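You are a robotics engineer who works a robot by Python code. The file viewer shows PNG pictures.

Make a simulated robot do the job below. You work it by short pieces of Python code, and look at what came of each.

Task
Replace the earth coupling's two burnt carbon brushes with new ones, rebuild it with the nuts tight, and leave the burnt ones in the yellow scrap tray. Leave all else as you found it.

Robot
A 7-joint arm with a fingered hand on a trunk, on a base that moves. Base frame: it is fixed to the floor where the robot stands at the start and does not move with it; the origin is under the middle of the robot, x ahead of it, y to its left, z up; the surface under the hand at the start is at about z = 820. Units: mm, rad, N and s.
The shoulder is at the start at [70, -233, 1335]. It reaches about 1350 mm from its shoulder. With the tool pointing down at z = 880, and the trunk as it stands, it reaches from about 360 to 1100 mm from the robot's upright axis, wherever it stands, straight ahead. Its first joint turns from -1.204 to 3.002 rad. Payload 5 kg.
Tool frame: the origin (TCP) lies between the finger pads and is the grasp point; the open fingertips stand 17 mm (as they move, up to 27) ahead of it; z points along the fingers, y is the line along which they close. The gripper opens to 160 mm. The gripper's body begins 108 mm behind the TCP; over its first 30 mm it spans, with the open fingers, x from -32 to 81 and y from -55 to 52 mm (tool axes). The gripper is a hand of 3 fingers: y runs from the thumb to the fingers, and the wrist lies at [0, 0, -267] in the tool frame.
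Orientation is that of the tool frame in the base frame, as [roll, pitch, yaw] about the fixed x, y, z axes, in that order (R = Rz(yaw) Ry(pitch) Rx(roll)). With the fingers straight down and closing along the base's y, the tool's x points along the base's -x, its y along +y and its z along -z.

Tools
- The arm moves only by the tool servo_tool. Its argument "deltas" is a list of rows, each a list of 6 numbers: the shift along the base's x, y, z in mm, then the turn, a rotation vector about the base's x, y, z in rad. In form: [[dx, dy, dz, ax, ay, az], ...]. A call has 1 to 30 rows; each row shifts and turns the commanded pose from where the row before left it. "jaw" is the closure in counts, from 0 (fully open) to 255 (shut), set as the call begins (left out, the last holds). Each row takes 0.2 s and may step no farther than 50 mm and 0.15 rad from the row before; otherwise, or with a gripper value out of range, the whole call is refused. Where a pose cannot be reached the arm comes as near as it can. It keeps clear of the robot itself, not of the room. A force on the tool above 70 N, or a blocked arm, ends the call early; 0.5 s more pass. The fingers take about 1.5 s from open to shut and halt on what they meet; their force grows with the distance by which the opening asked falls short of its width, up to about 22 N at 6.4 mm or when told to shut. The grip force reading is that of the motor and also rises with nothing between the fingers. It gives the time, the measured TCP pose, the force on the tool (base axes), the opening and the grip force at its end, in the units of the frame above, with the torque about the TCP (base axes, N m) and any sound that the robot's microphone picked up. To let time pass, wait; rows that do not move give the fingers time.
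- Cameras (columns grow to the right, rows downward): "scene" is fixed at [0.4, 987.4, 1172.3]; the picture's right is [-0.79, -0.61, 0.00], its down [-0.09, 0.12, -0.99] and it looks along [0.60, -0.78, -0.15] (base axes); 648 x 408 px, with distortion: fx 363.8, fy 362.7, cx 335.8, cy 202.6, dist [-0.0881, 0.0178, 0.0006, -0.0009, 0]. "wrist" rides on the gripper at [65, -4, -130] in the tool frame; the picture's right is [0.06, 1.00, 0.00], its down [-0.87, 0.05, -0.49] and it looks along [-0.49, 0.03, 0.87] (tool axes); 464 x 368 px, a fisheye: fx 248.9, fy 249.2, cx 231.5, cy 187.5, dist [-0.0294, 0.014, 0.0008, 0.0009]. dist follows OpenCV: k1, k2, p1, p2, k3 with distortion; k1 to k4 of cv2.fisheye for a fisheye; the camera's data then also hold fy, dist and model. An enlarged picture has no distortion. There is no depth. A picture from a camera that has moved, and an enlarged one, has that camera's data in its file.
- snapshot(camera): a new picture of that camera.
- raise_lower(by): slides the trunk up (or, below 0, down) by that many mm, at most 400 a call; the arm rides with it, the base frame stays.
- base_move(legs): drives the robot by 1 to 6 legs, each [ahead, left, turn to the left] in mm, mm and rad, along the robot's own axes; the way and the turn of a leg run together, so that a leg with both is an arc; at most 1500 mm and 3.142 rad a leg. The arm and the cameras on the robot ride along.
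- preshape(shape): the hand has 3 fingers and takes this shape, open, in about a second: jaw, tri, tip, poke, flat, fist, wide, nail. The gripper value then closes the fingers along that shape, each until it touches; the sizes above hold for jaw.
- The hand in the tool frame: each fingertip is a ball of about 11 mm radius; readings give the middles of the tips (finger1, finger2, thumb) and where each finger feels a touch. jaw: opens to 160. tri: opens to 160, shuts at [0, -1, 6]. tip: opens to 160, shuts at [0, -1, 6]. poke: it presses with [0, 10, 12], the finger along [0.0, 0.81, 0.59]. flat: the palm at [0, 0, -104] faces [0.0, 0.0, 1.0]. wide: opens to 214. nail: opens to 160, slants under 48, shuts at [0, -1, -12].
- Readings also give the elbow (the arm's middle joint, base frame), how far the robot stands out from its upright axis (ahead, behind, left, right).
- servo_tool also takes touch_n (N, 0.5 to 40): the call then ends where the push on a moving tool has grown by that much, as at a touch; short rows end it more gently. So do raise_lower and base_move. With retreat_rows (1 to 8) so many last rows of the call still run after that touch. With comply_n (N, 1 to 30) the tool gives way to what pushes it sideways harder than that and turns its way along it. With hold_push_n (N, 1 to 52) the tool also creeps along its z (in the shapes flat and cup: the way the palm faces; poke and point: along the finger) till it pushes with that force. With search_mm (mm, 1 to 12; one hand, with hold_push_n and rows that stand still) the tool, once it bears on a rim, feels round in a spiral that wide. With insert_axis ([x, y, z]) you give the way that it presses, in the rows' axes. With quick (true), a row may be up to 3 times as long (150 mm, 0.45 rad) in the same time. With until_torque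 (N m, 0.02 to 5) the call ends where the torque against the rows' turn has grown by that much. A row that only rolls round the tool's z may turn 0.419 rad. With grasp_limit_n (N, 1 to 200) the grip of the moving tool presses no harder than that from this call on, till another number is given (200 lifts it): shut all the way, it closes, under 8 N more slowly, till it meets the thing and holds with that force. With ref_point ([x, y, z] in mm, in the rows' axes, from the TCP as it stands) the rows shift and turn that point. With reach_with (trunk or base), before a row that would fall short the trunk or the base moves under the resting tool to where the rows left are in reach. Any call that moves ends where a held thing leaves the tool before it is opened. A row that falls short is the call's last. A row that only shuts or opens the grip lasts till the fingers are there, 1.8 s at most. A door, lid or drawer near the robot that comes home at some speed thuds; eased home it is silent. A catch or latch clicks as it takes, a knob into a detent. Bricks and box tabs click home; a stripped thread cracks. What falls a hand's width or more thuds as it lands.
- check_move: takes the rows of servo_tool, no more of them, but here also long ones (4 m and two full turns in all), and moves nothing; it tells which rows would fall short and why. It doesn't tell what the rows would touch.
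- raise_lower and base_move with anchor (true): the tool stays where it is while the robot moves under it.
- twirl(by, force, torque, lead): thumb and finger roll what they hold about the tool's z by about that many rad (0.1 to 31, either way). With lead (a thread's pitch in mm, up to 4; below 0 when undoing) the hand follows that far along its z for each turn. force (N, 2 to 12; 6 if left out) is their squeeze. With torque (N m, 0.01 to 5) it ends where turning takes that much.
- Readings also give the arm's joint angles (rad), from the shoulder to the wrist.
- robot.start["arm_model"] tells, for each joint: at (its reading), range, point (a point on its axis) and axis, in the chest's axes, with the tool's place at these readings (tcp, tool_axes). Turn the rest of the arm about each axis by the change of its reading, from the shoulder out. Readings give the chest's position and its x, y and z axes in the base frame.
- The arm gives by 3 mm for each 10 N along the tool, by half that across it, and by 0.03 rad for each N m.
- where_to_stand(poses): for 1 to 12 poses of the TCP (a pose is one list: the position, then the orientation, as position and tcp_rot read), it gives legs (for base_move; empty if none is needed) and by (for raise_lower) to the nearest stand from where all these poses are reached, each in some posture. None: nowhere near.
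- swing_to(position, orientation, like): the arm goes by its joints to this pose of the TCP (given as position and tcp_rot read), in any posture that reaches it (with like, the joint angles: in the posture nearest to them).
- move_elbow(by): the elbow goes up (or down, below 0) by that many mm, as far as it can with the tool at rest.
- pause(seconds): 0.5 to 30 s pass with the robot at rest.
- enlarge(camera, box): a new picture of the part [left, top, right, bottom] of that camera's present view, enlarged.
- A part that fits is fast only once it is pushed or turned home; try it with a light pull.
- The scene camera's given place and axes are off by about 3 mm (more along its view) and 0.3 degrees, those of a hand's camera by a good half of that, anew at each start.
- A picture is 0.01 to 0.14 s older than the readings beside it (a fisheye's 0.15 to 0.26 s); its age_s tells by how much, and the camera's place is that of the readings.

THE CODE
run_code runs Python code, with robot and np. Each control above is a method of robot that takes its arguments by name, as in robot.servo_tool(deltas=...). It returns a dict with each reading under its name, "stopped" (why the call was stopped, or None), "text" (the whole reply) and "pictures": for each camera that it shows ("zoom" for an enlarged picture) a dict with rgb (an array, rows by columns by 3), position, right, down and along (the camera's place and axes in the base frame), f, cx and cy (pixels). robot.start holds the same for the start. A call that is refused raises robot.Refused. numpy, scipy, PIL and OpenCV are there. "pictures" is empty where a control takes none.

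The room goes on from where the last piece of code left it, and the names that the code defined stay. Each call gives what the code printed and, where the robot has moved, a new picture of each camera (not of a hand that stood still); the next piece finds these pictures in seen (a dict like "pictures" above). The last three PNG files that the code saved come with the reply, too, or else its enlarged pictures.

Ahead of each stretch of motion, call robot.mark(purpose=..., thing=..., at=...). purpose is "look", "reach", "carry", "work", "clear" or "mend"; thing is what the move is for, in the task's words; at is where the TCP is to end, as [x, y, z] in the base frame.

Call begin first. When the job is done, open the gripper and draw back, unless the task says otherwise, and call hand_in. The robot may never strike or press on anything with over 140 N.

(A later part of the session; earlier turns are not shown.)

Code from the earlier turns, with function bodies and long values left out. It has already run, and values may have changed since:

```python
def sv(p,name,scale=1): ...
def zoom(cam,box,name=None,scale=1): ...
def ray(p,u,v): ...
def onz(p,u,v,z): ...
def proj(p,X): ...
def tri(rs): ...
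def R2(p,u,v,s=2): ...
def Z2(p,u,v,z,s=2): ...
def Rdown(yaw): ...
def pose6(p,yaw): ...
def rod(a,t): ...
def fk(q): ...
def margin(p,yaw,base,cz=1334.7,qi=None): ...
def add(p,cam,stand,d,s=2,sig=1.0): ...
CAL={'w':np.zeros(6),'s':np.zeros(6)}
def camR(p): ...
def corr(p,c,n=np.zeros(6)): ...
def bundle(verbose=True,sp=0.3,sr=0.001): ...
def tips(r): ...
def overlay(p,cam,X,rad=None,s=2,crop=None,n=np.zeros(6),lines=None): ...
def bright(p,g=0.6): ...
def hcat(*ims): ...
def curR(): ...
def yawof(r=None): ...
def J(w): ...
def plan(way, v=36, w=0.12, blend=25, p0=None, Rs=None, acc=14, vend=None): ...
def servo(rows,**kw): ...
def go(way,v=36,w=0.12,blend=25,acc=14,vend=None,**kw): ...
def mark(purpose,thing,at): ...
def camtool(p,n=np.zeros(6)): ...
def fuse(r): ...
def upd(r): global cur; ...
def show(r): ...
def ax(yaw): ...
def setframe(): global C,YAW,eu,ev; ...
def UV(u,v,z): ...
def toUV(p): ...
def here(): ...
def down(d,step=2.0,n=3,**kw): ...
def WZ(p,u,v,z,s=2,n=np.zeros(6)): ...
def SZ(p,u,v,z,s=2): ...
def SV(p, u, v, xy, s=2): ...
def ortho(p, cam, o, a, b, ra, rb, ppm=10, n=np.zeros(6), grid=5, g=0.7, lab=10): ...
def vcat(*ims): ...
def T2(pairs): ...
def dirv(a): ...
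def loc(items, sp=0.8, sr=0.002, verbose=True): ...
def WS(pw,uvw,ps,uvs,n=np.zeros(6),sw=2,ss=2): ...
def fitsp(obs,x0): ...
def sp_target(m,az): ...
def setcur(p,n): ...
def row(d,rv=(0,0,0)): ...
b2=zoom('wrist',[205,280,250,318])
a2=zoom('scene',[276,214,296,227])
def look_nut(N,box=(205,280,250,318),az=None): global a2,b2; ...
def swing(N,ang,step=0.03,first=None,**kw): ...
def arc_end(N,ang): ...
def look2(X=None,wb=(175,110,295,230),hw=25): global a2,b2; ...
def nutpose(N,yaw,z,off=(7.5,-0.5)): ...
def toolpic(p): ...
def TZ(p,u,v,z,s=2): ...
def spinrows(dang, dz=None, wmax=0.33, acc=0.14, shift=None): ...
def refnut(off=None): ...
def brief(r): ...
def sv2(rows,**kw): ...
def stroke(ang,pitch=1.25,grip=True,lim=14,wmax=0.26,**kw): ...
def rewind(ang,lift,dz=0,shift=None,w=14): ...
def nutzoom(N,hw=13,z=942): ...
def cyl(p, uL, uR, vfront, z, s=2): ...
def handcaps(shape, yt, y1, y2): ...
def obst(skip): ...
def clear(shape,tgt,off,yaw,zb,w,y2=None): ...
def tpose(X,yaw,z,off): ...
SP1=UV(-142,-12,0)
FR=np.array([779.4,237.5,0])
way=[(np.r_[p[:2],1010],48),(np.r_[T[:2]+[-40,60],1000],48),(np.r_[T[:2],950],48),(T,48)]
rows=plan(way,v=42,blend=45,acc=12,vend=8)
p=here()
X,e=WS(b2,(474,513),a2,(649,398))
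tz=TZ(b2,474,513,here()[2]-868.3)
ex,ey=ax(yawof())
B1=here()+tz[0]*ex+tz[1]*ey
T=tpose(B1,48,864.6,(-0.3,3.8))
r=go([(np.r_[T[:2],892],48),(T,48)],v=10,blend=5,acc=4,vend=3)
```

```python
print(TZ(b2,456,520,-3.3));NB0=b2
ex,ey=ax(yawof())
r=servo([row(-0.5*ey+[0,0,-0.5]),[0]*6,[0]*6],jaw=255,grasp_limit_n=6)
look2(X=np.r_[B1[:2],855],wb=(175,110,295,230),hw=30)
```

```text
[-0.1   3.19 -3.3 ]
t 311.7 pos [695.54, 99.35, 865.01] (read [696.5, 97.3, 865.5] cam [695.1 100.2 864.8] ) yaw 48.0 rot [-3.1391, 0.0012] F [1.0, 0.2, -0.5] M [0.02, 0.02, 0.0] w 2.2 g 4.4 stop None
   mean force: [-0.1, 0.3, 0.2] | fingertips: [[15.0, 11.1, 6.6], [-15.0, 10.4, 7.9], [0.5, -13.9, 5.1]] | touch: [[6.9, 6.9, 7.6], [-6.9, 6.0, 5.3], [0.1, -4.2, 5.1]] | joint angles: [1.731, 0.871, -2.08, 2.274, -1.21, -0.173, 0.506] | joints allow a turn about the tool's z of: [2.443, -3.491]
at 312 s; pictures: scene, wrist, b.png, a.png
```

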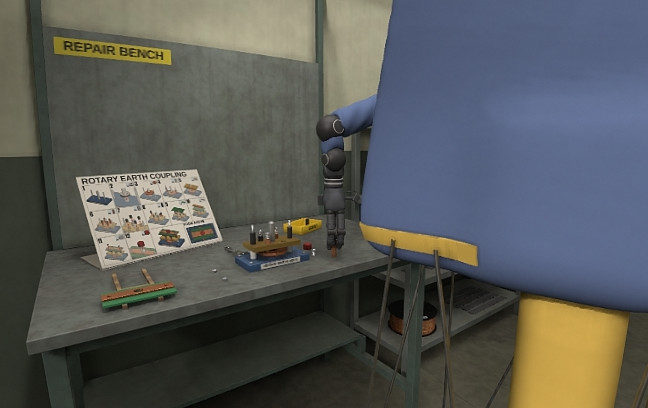

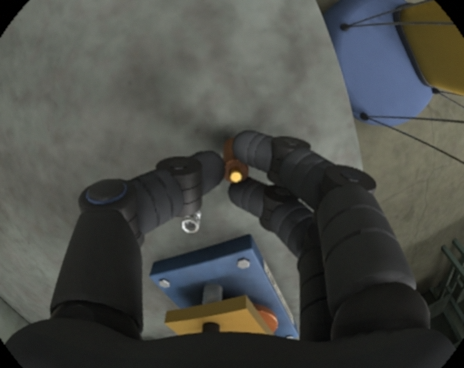

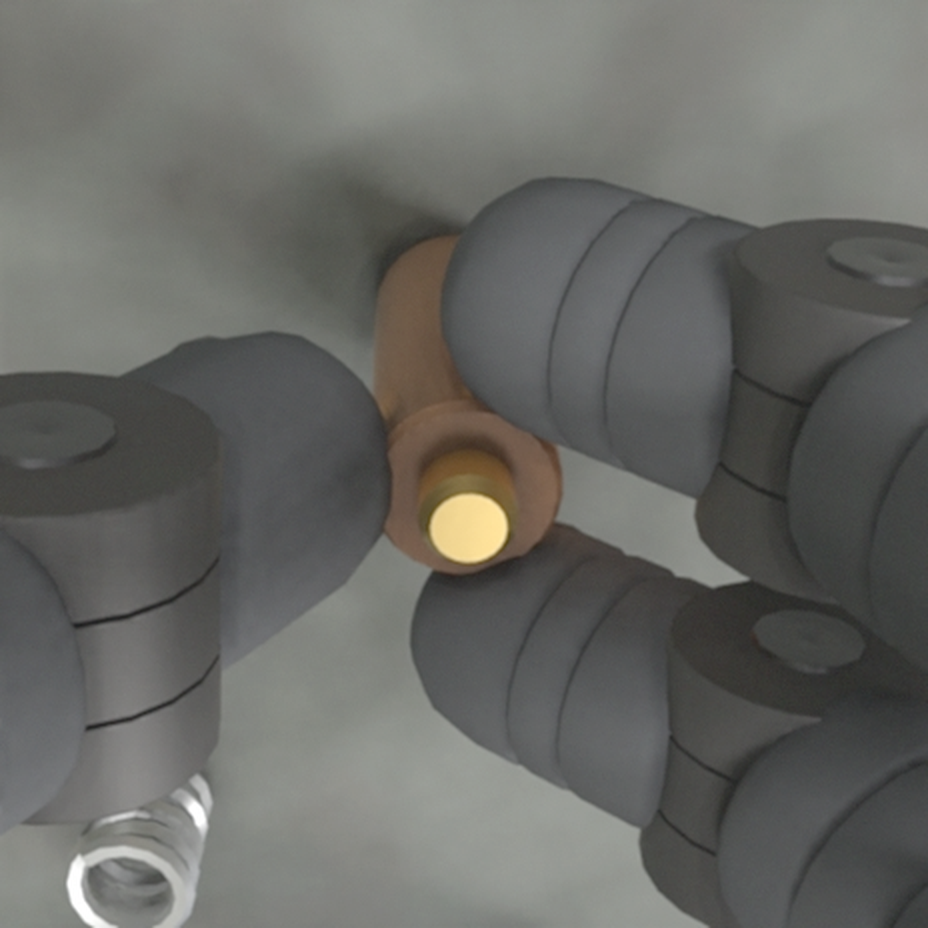

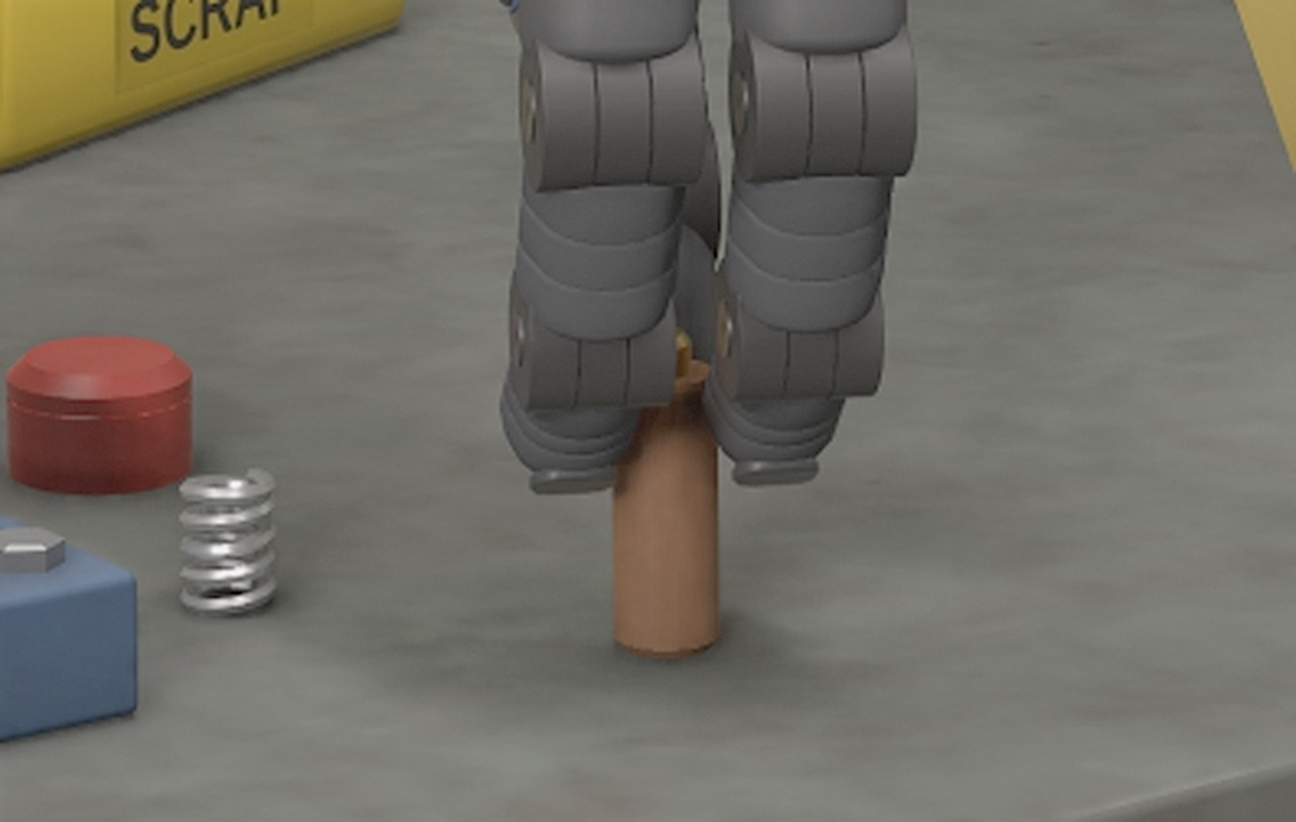

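```python
NB1=b2
p=here();T=tpose(FR,48.2,938,(-0.4,3.6));mark('carry','new carbon brush',np.r_[T[:2],904])
go([(np.r_[p[:2],1000],48),(np.r_[T[:2],1000],48.2),(T,48.2)],v=30,blend=28,acc=8,vend=5)
look2(X=np.r_[FR[:2],905],wb=(175,90,295,210),hw=25)
```

```text
t 315.3 pos [780.71, 234.02, 938.45] (read [781.9, 233.3, 939.0] cam [780.2 234.3 938.2] ) yaw 48.0 rot [3.1402, -0.0024] F [-0.6, -0.4, -1.1] M [0.02, 0.0, 0.02] w 0.9 g 6.3 stop None
   fingertips: [[14.8, 10.5, 7.1], [-14.8, 9.5, 5.6], [0.5, -13.9, 5.1]] | touch: [[7.7, 6.1, 7.5], [-8.9, 4.9, 5.8], [-0.4, -4.7, 4.4]] | joint angles: [1.857, 0.569, -2.04, 2.112, -1.187, 0.049, 0.656] | joints allow a turn about the tool's z of: [2.269, -3.665]
at 315 s; pictures: scene, wrist, b.png, a.png
```

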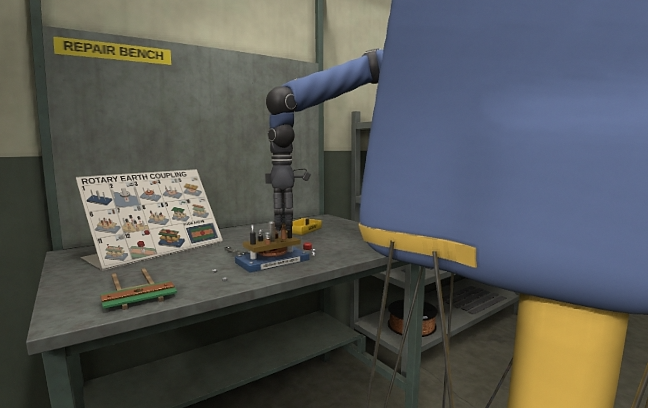

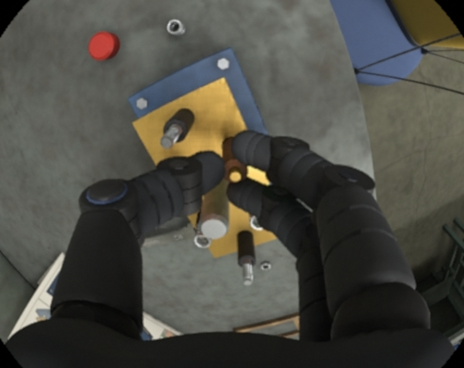

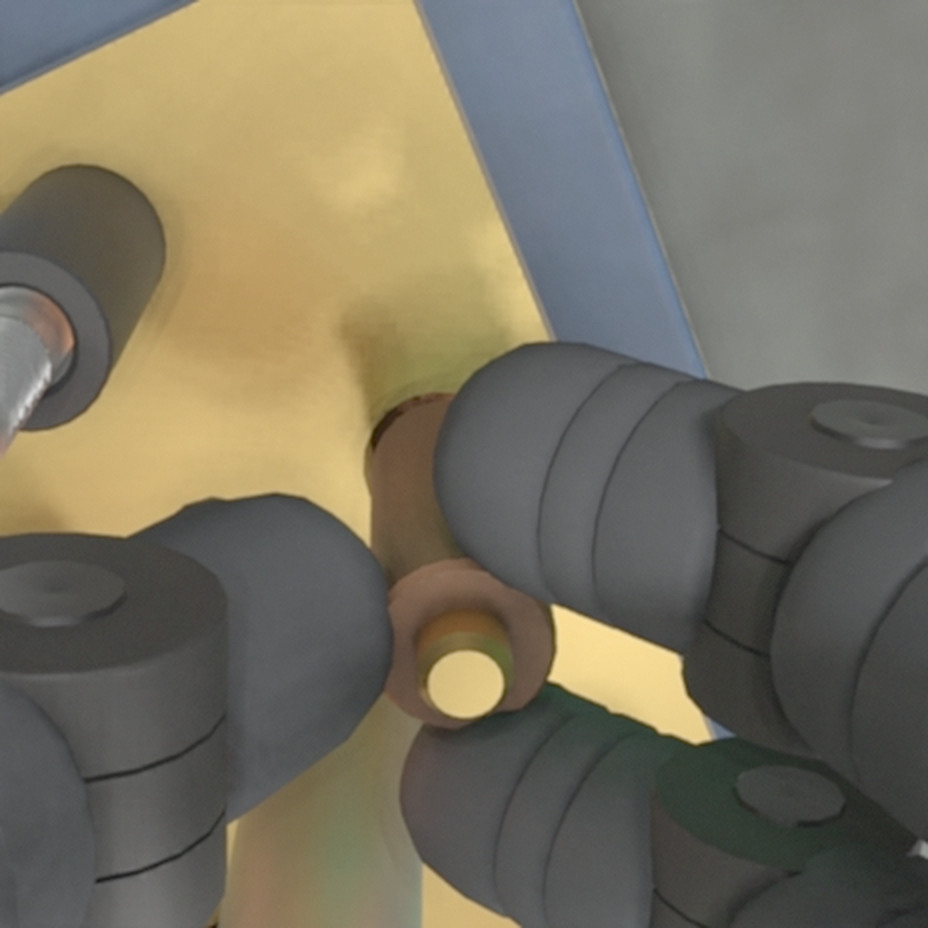

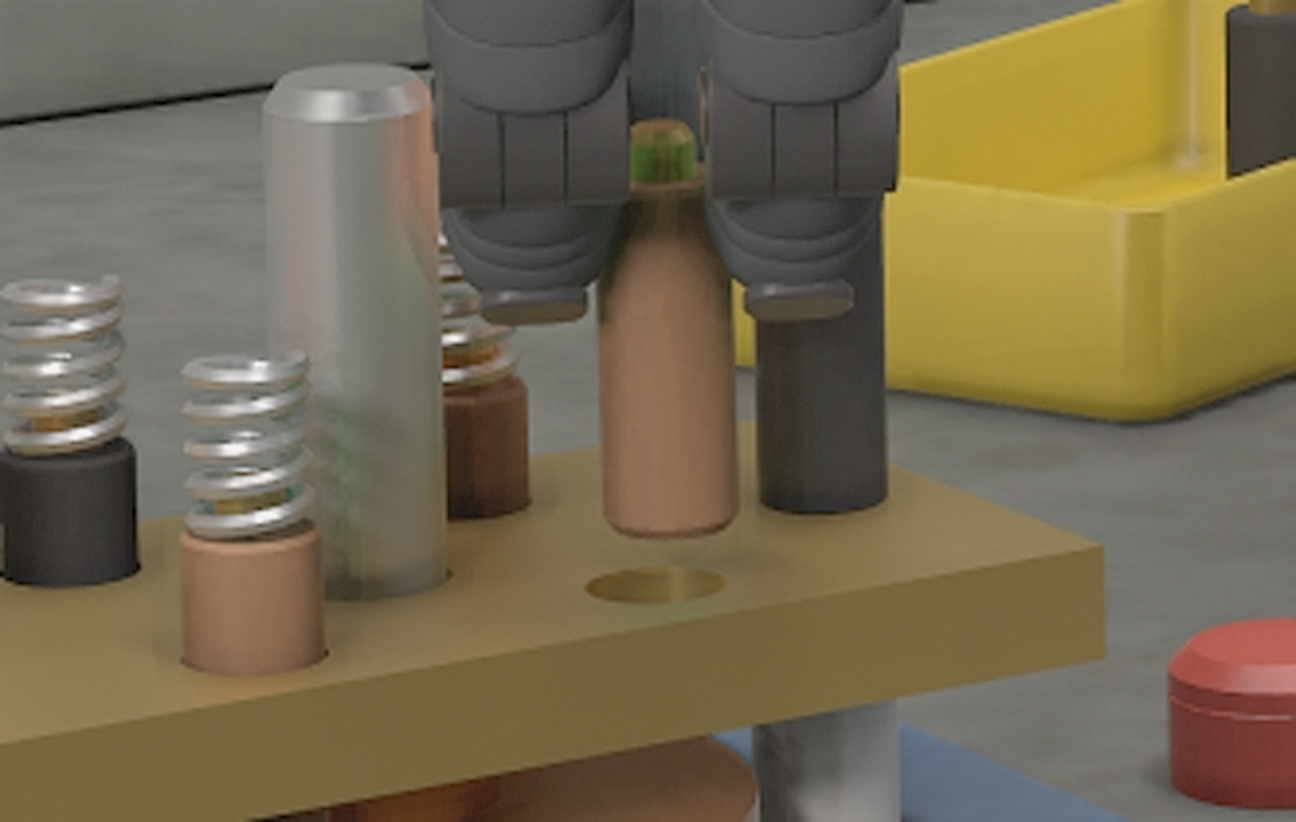

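```python
print('hole',SV(a2,655.5,584,FR),'foot',SV(a2,671,520,FR),'mid',SV(a2,666,300,FR),'pin',SV(a2,661,125,FR))
wf=zoom('wrist',(140,70,340,270));sv(bright(wf),'c.png',2)
wz=zoom('wrist',(205,120,265,180));sv(bright(wz,0.5),'b.png',2)
```

```text
hole [ -0.39 886.  ] foot [  1.57 893.69] mid [  1.53 920.25] pin [  1.38 941.25]
at 315 s; pictures: c.png, b.png
```

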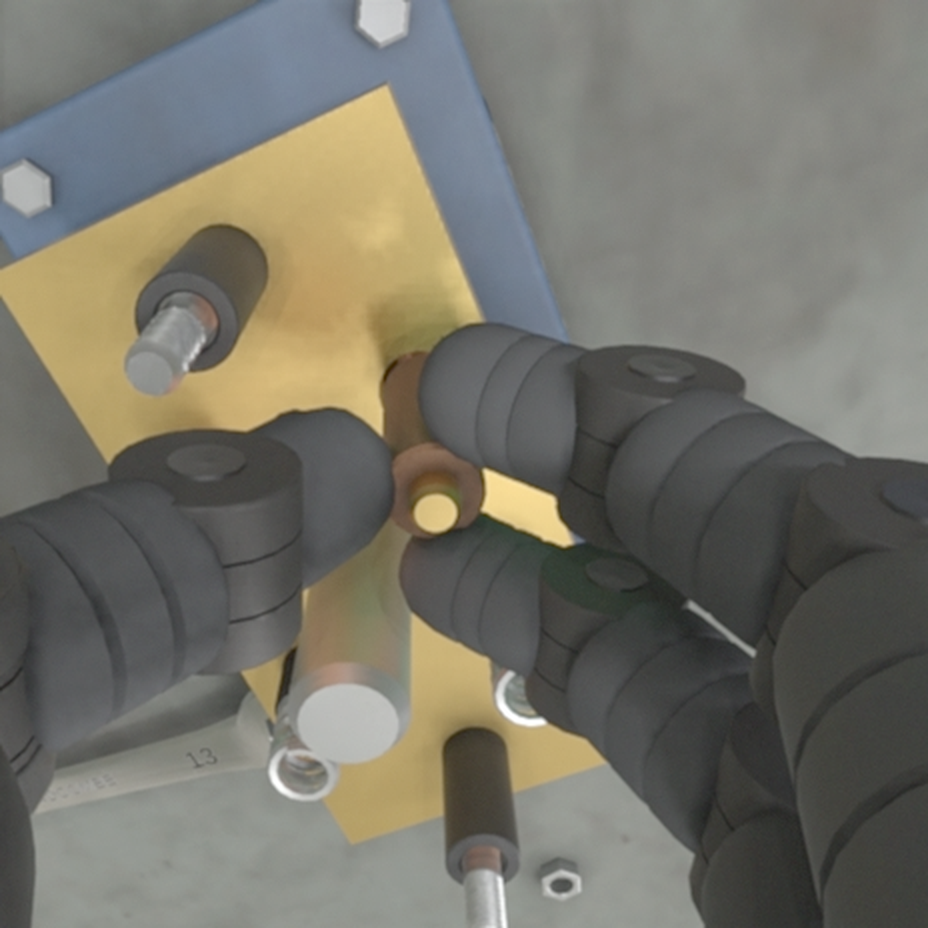

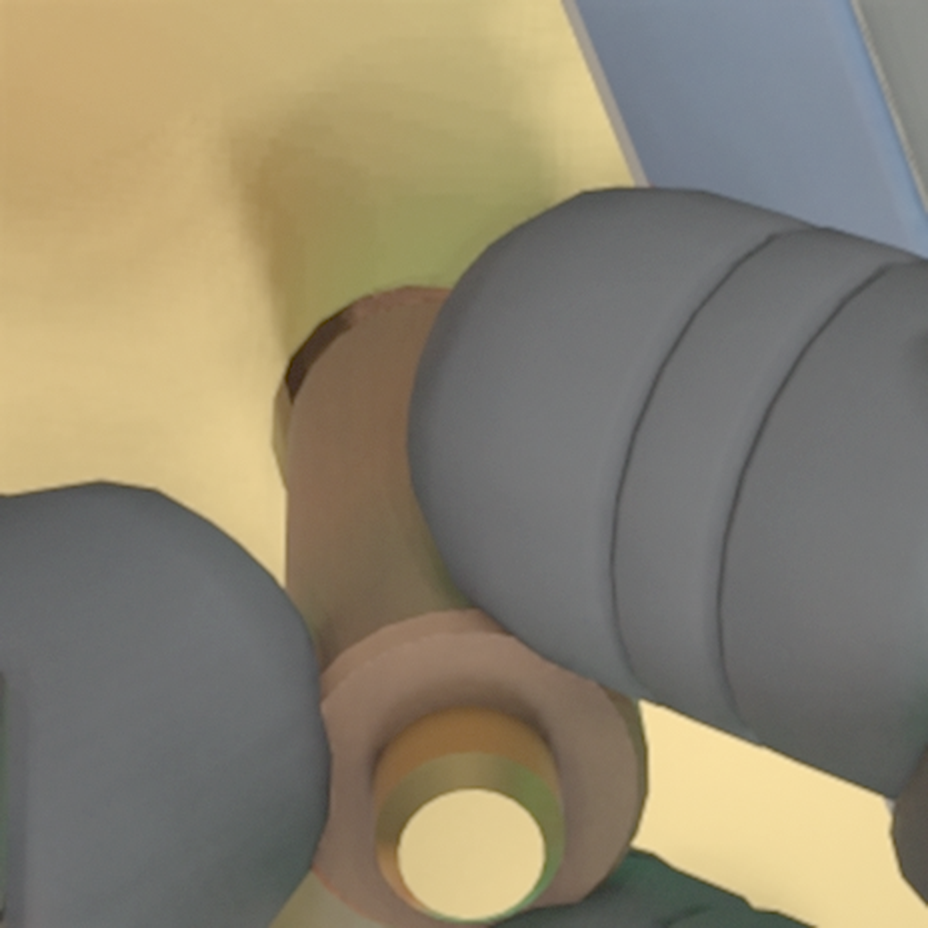

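```python
h=TZ(wz,273,430,52.4);f=TZ(wz,288,440,44);t=TZ(wz,471,853,-3);print(h,f,t,'hole y',h[1]+8.4,'foot y',f[1]+8.0)
print('hole x',TZ(wz,410,287,52.4),'foot x',TZ(wz,410,290,44))
ex,ey=ax(yawof())
o,d=ray(corr(a2,CAL['s']),330,260);sd=np.array([d[1],-d[0],0]);sd/=np.linalg.norm(sd);print(sd@ex,sd@ey)
```

```text
[-3.11 -6.12 52.4 ] [-0.53 -5.12 44.  ] [-0.74  4.   -3.  ] hole y 2.283833404662486 foot y 2.8766689523127447
hole x [ 5.57  1.05 52.4 ] foot x [ 8.11  0.9  44.  ]
0.9994378367140274 0.03352626648442708
at 315 s; pictures: none, as the robot has not moved
```

```python
d=-2.1*ex-0.6*ey
r=servo([row(d*0.7+[0,0,-1.5]),row(d*0.3+[0,0,-2]),row([0,0,-1.5])]+[row([0,0,-1.2])]*6,touch_n=2)
look2(X=np.r_[FR[:2],905],wb=(175,90,295,210),hw=25)
```

```text
t 317.4 pos [781.54, 235.63, 925.98] (read [783.2, 235.3, 925.8] cam [780.8 235.8 926.1] ) yaw 48.0 rot [3.1411, -0.0029] F [0.8, -0.1, -0.5] M [-0.01, 0.0, 0.01] w 0.0 g 3.7 stop None
   fingertips: [[14.8, 10.5, 7.1], [-14.5, 9.3, 6.4], [0.5, -13.9, 5.1]] | touch: [[7.7, 6.4, 6.4], [-8.3, 5.1, 6.3], [0.0, -5.0, 4.7]] | joint angles: [1.838, 0.564, -2.046, 2.101, -1.18, 0.03, 0.649] | joints allow a turn about the tool's z of: [2.269, -3.665]
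at 317 s; pictures: scene, wrist, b.png, a.png
```

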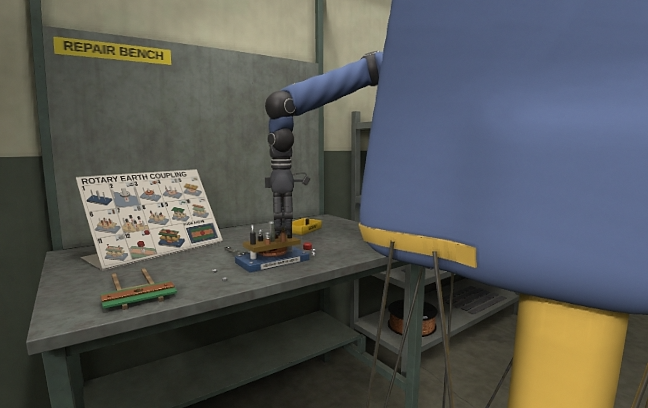

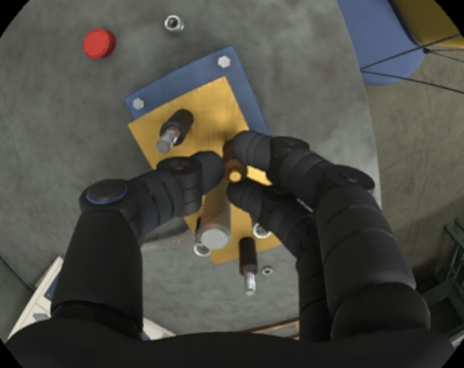

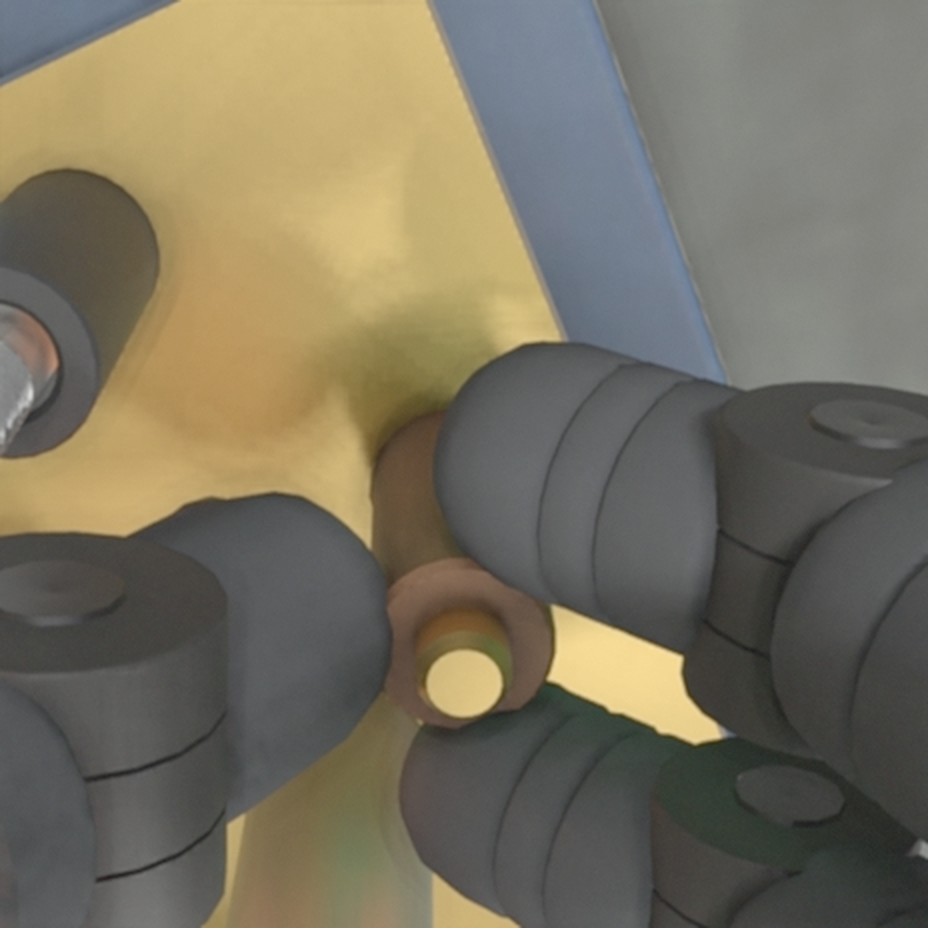

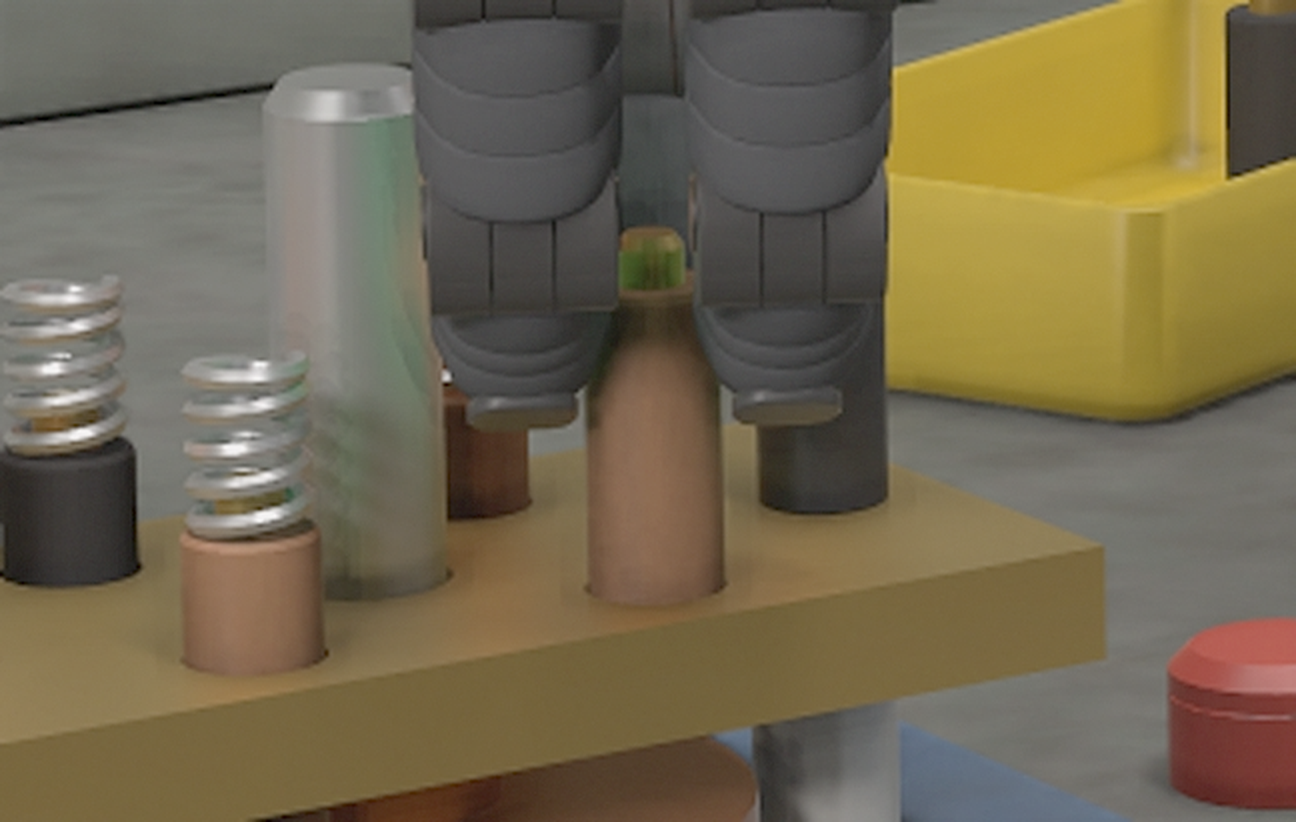

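```python
r=servo([row([0,0,-d]) for d in (2,3,3,3,3,2.5,2,1.5,1.2,1.0,0.8)],touch_n=2.2)
print(here())
if here()[2]<907:
    p=here();mark('clear','new carbon brush',p+[0,0,45])
    sv2([[0]*6,row([0,0,2]),row([0,0,4]),row([0,0,7]),row([0,0,10]),row([0,0,12])],jaw=J(14))
look2(X=np.r_[FR[:2],905],wb=(140,70,340,270),hw=25)
```

```text
t 320.1 pos [782.89, 234.29, 905.18] (read [783.8, 234.1, 905.5] cam [782.5 234.4 905. ] ) yaw 48.1 rot [3.1415, -0.003] F [-1.1, 0.3, 0.4] M [-0.05, -0.03, 0.01] w 0.2 g 5.2 stop stopped in row 11: the force on the tool changed by as much as was asked; the commanded pose now lies on the row's line, as far along as the tool got
   fingertips: [[14.8, 10.5, 7.1], [-14.5, 9.3, 6.4], [0.5, -13.9, 5.1]] | touch: [[7.4, 5.5, 7.5], [-9.1, 6.1, 5.8], [-0.6, -3.5, 4.7]] | joint angles: [1.806, 0.56, -2.054, 2.087, -1.169, 0.0, 0.639] | joints allow a turn about the tool's z of: [2.443, -3.665] | stopped in row 11: the force on the tool changed by as much as was asked; the commanded pose now lies on the row's line, as far along as the tool got
[782.89 234.29 905.18]
t 322.6 [782.4 235.5 939.6] yaw 48.0 F [0.3, -0.7, -0.1] M [-0.03, -0.04, 0.02] g 0.0 stop None | fingertips: [[14.8, 18.0, 6.9], [-14.8, 16.9, 6.5], [-0.6, -19.1, 5.0]]
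at 323 s; pictures: scene, wrist, b.png, a.png
```

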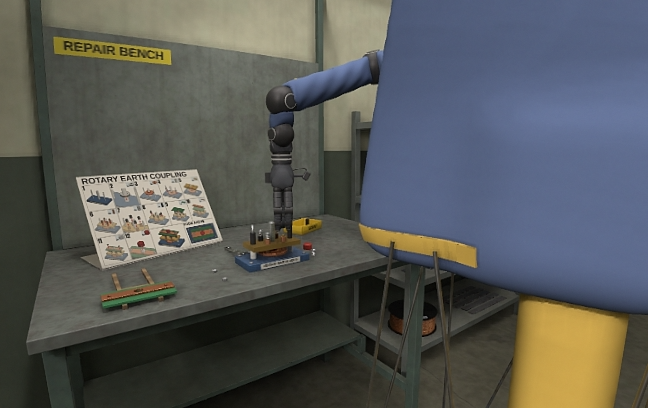

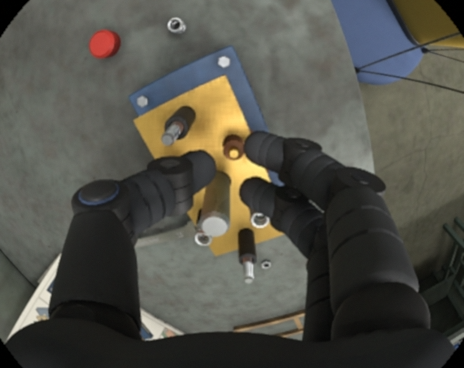

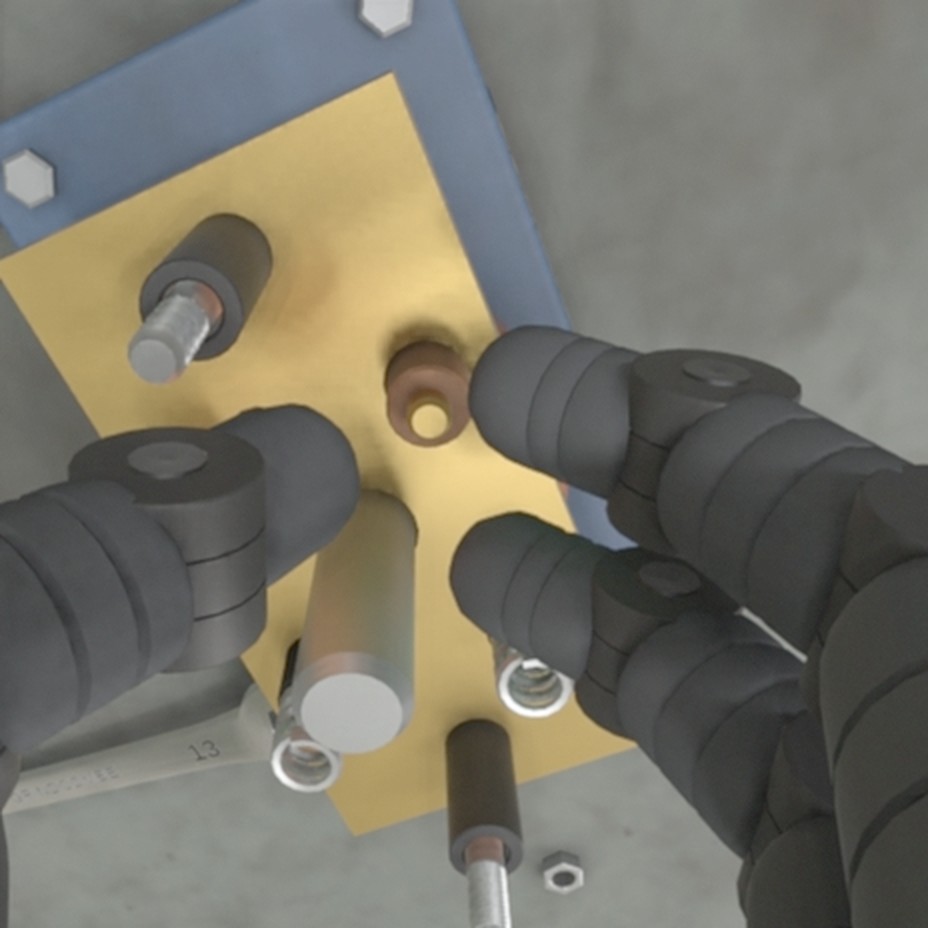

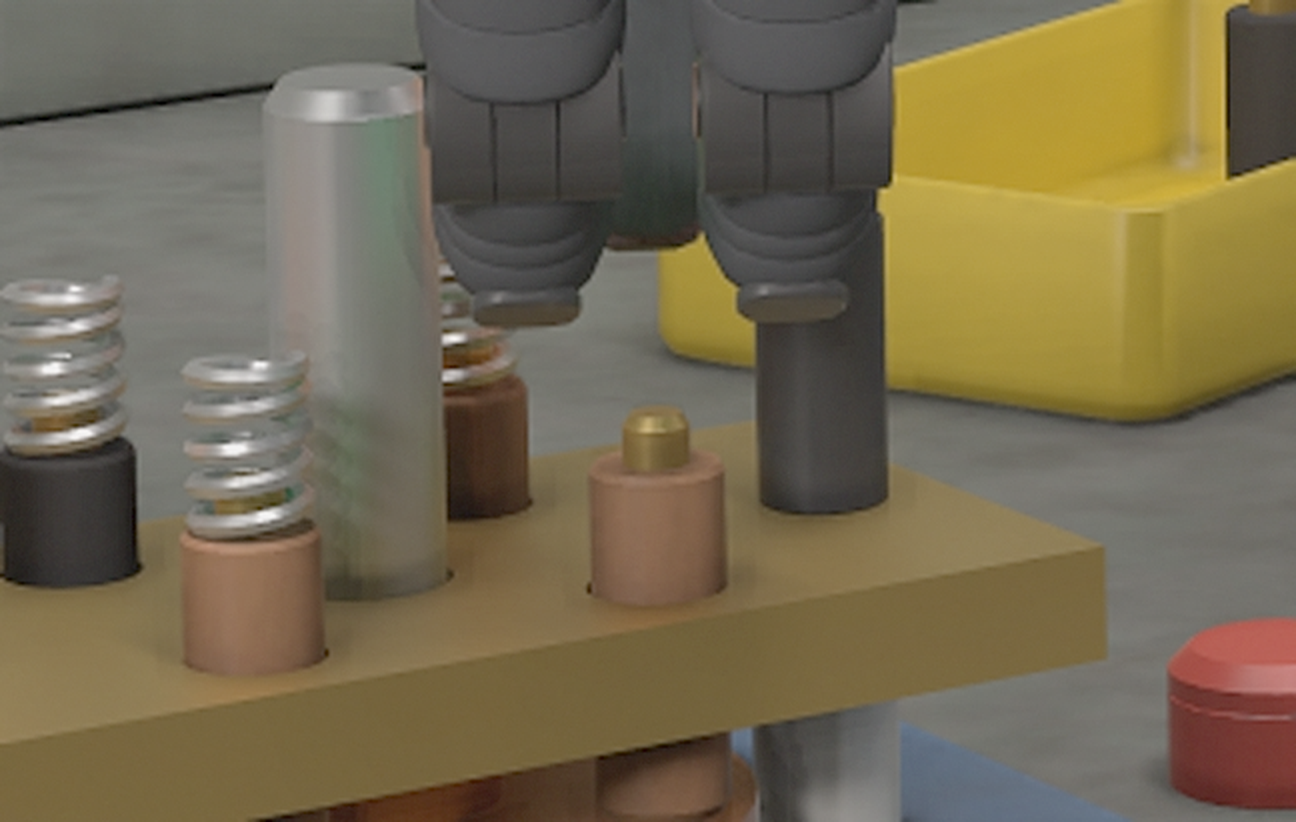

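```python
print('pin',SV(a2,656,415,FR));PINFRa=a2
p=here();S=np.array([759.7,123.8,0]);T=tpose(S,48.5,866,(-0.2,4.8));mark('reach','spring of the front-right brush',np.r_[T[:2],839.5])
go([(np.r_[p[:2],978],48.2),(np.r_[T[:2],978],48.5),(T,48.5)],v=38,blend=25,acc=12,vend=8)
look2(X=np.r_[S[:2],840],wb=(175,100,295,220),hw=25)
```

```text
pin [  0.09 906.44]
t 325.1 pos [762.51, 120.22, 865.51] (read [764.6, 120.1, 865.7] cam [761.6 120.3 865.4] ) yaw 48.5 rot [3.1399, -0.0008] F [0.1, 0.4, 0.9] M [0.02, 0.03, -0.01] w 12.9 g 0.0 stop None
   fingertips: [[14.8, 18.0, 6.9], [-14.8, 16.9, 6.5], [-0.6, -19.1, 5.0]] | joint angles: [1.787, 0.77, -2.131, 2.131, -1.145, -0.082, 0.452] | joints allow a turn about the tool's z of: [2.618, -3.491]
at 325 s; pictures: scene, wrist, b.png, a.png
```

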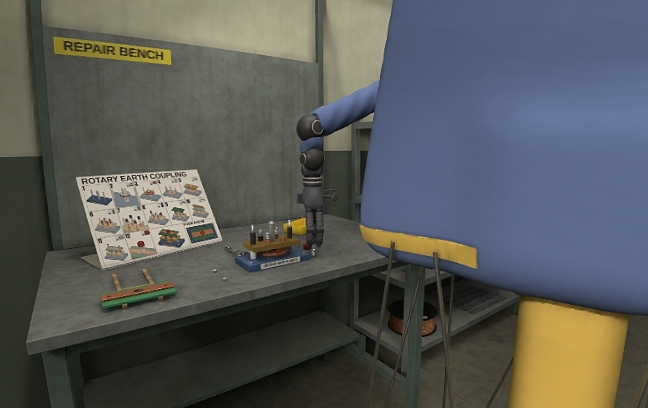

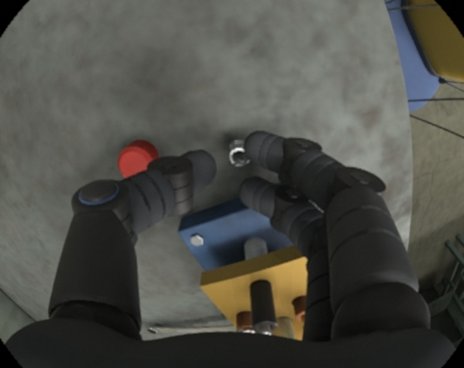

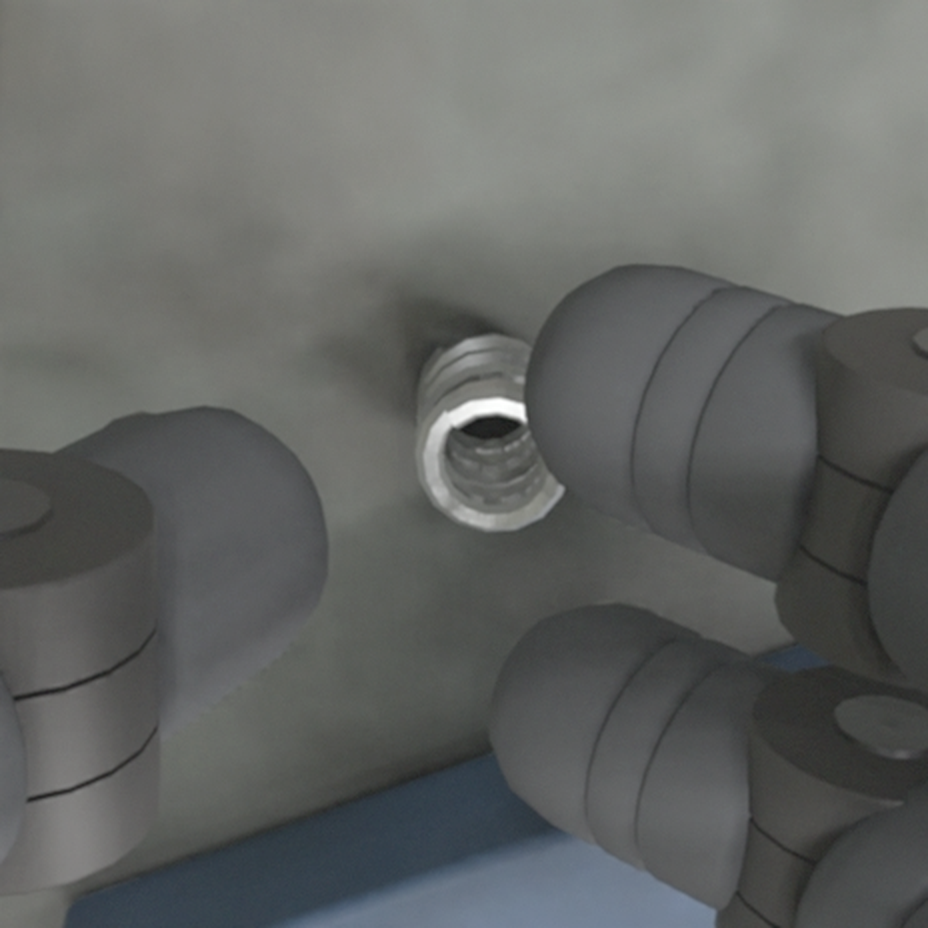

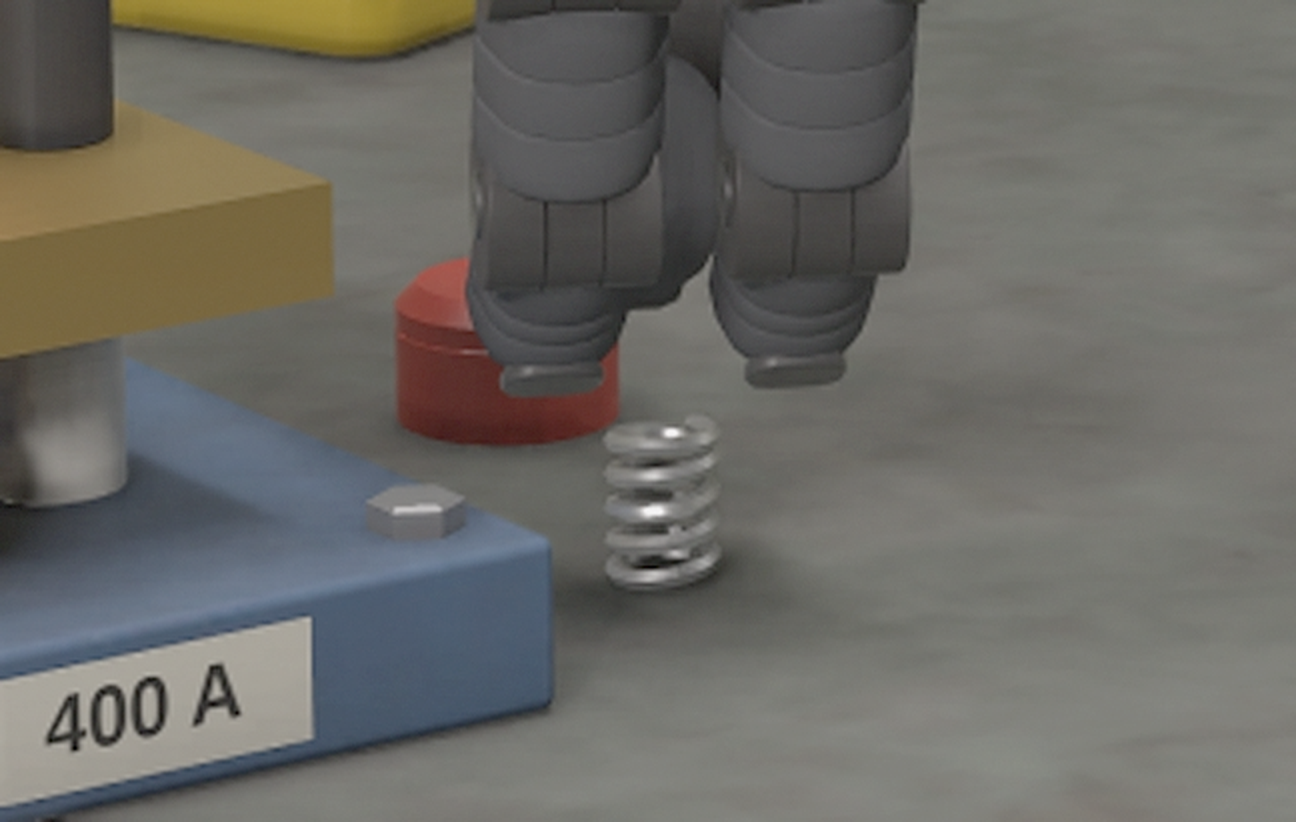

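```python
tz=TZ(b2,494,465,here()[2]-838.3);print(tz,TZ(b2,419,462,here()[2]-838.3))
ex,ey=ax(yawof());S=here()+tz[0]*ex+tz[1]*ey;print(S,SV(a2,662,432,S))
T=tpose(S,48.5,839.9,(-0.2,4.6))
r=go([(np.r_[T[:2],858],48.5),(T,48.5)],v=6,blend=4,acc=3,vend=2,touch_n=2.5)
look2(X=np.r_[S[:2],840],wb=(180,115,290,225),hw=25)
```

```text
[-0.99  7.17 27.21] [-1.11  0.02 27.21]
[757.79 125.71 865.51] [  1.3  838.89]
t 326.7 pos [761.09, 122.66, 840.61] (read [761.9, 123.2, 841.5] cam [760.7 122.4 840.2] ) yaw 48.5 rot [3.1394, -0.0009] F [0.0, -0.1, 0.5] M [-0.01, -0.01, -0.01] w 12.9 g 0.0 stop None
   fingertips: [[14.8, 18.0, 6.9], [-14.8, 16.9, 6.5], [-0.6, -19.1, 5.0]] | joint angles: [1.745, 0.761, -2.136, 2.114, -1.126, -0.117, 0.443] | joints allow a turn about the tool's z of: [2.618, -3.491]
at 327 s; pictures: scene, wrist, b.png, a.png
```

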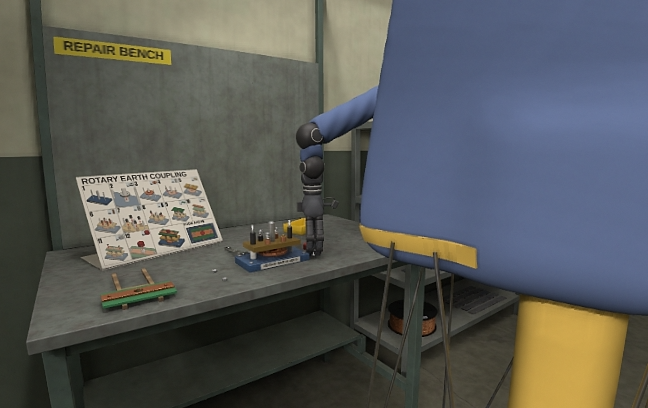

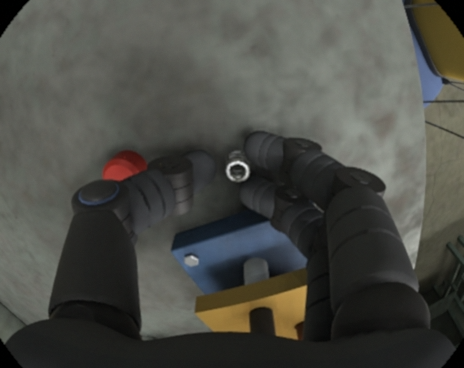

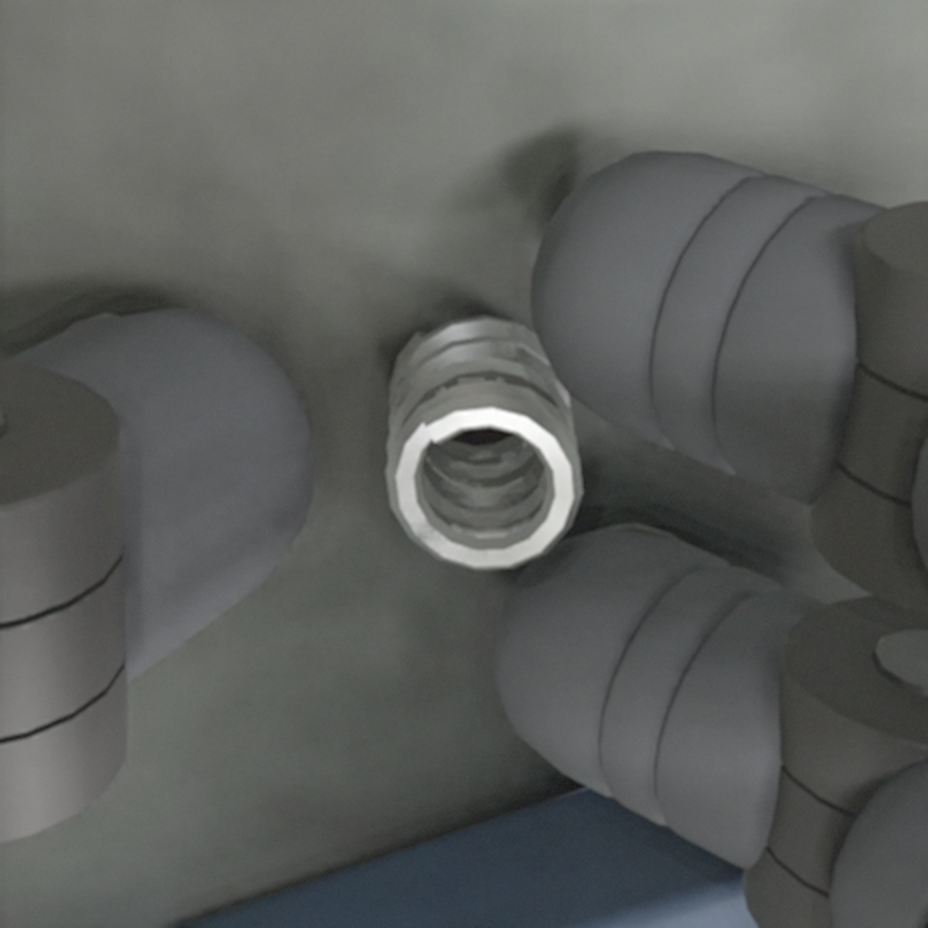

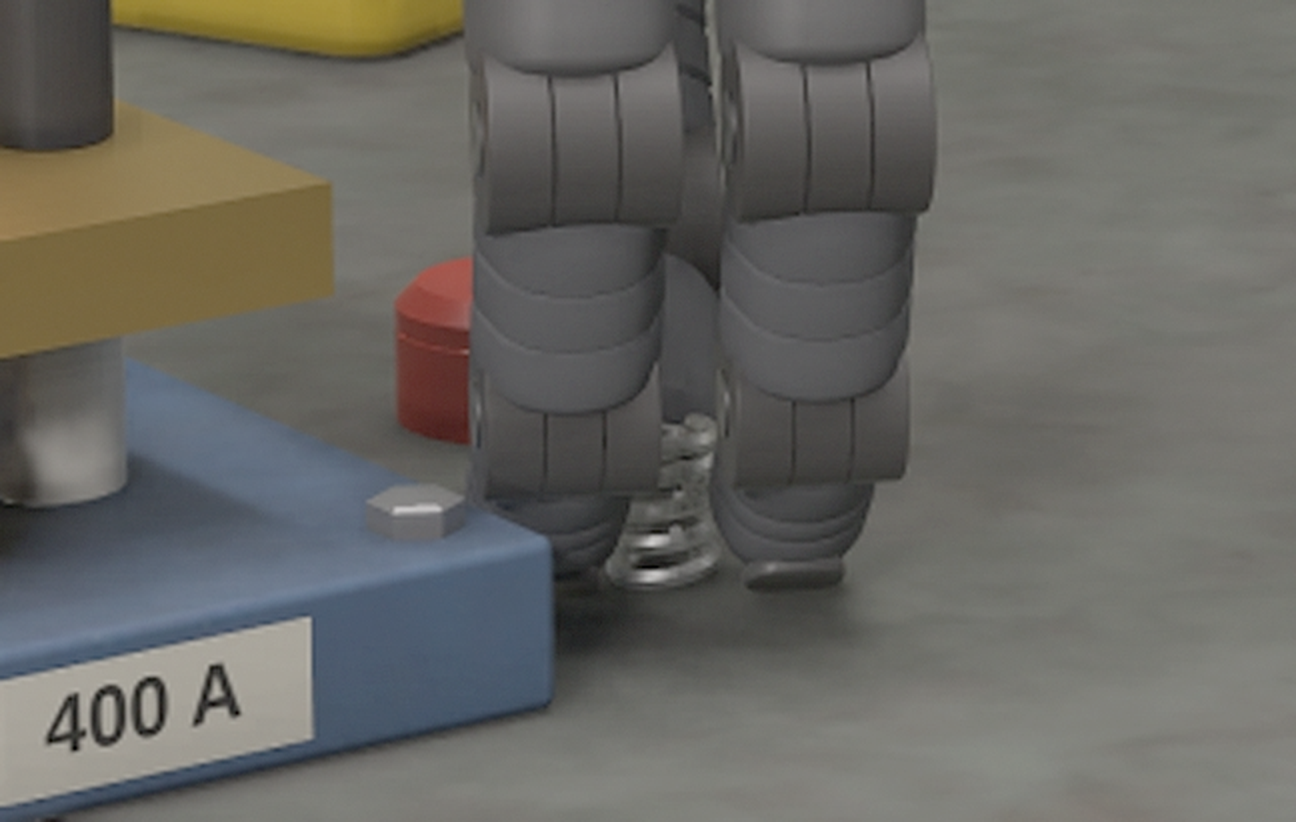

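```python
print(TZ(b2,485,488,2))
r=servo([[0]*6,[0]*6],jaw=255,grasp_limit_n=4)
if r['text'].count('touch')>0:
    p=here();T=tpose(FR,48.4,932,(-0.3,5.6));mark('carry','spring of the front-right brush',np.r_[T[:2],921])
    go([(np.r_[p[:2],980],48.4),(np.r_[T[:2],980],48.4),(T,48.4)],v=30,blend=25,acc=7,vend=5)
look2(X=np.r_[FR[:2],910],wb=(180,115,290,225),hw=20)
```

```text
[0.28 5.38 2.  ]
t 327.9 pos [761.08, 122.68, 840.84] (read [761.9, 123.2, 841.7] cam [760.7 122.5 840.5] ) yaw 48.5 rot [3.1397, -0.0004] F [-0.5, -0.7, 0.1] M [-0.02, -0.01, 0.04] w 0.0 g 3.8 stop None
   mean force: [-0.02, -0.06, 0.11] | fingertips: [[13.9, 9.6, 6.1], [-14.6, 10.5, 6.1], [-0.2, -10.8, 4.6]] | touch: [[6.6, 6.6, 5.8], [-6.9, 8.3, 5.9], [0.3, -1.9, 4.4]] | joint angles: [1.745, 0.761, -2.136, 2.114, -1.126, -0.117, 0.443] | joints allow a turn about the tool's z of: [2.618, -3.491]
t 331.2 pos [783.77, 232.95, 931.42] (read [784.2, 233.8, 931.5] cam [783.6 232.6 931.4] ) yaw 48.5 rot [3.1413, -0.0019] F [-0.1, 0.0, -0.3] M [-0.02, -0.01, 0.01] w 0.0 g 4.0 stop None
   fingertips: [[13.9, 9.6, 6.1], [-15.1, 11.0, 7.0], [-0.2, -10.8, 4.6]] | touch: [[6.7, 7.0, 5.9], [-7.1, 7.6, 6.5], [0.3, -1.2, 5.2]] | joint angles: [1.84, 0.572, -2.035, 2.101, -1.19, 0.035, 0.635] | joints allow a turn about the tool's z of: [2.269, -3.665]
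at 331 s; pictures: scene, wrist, b.png, a.png
```

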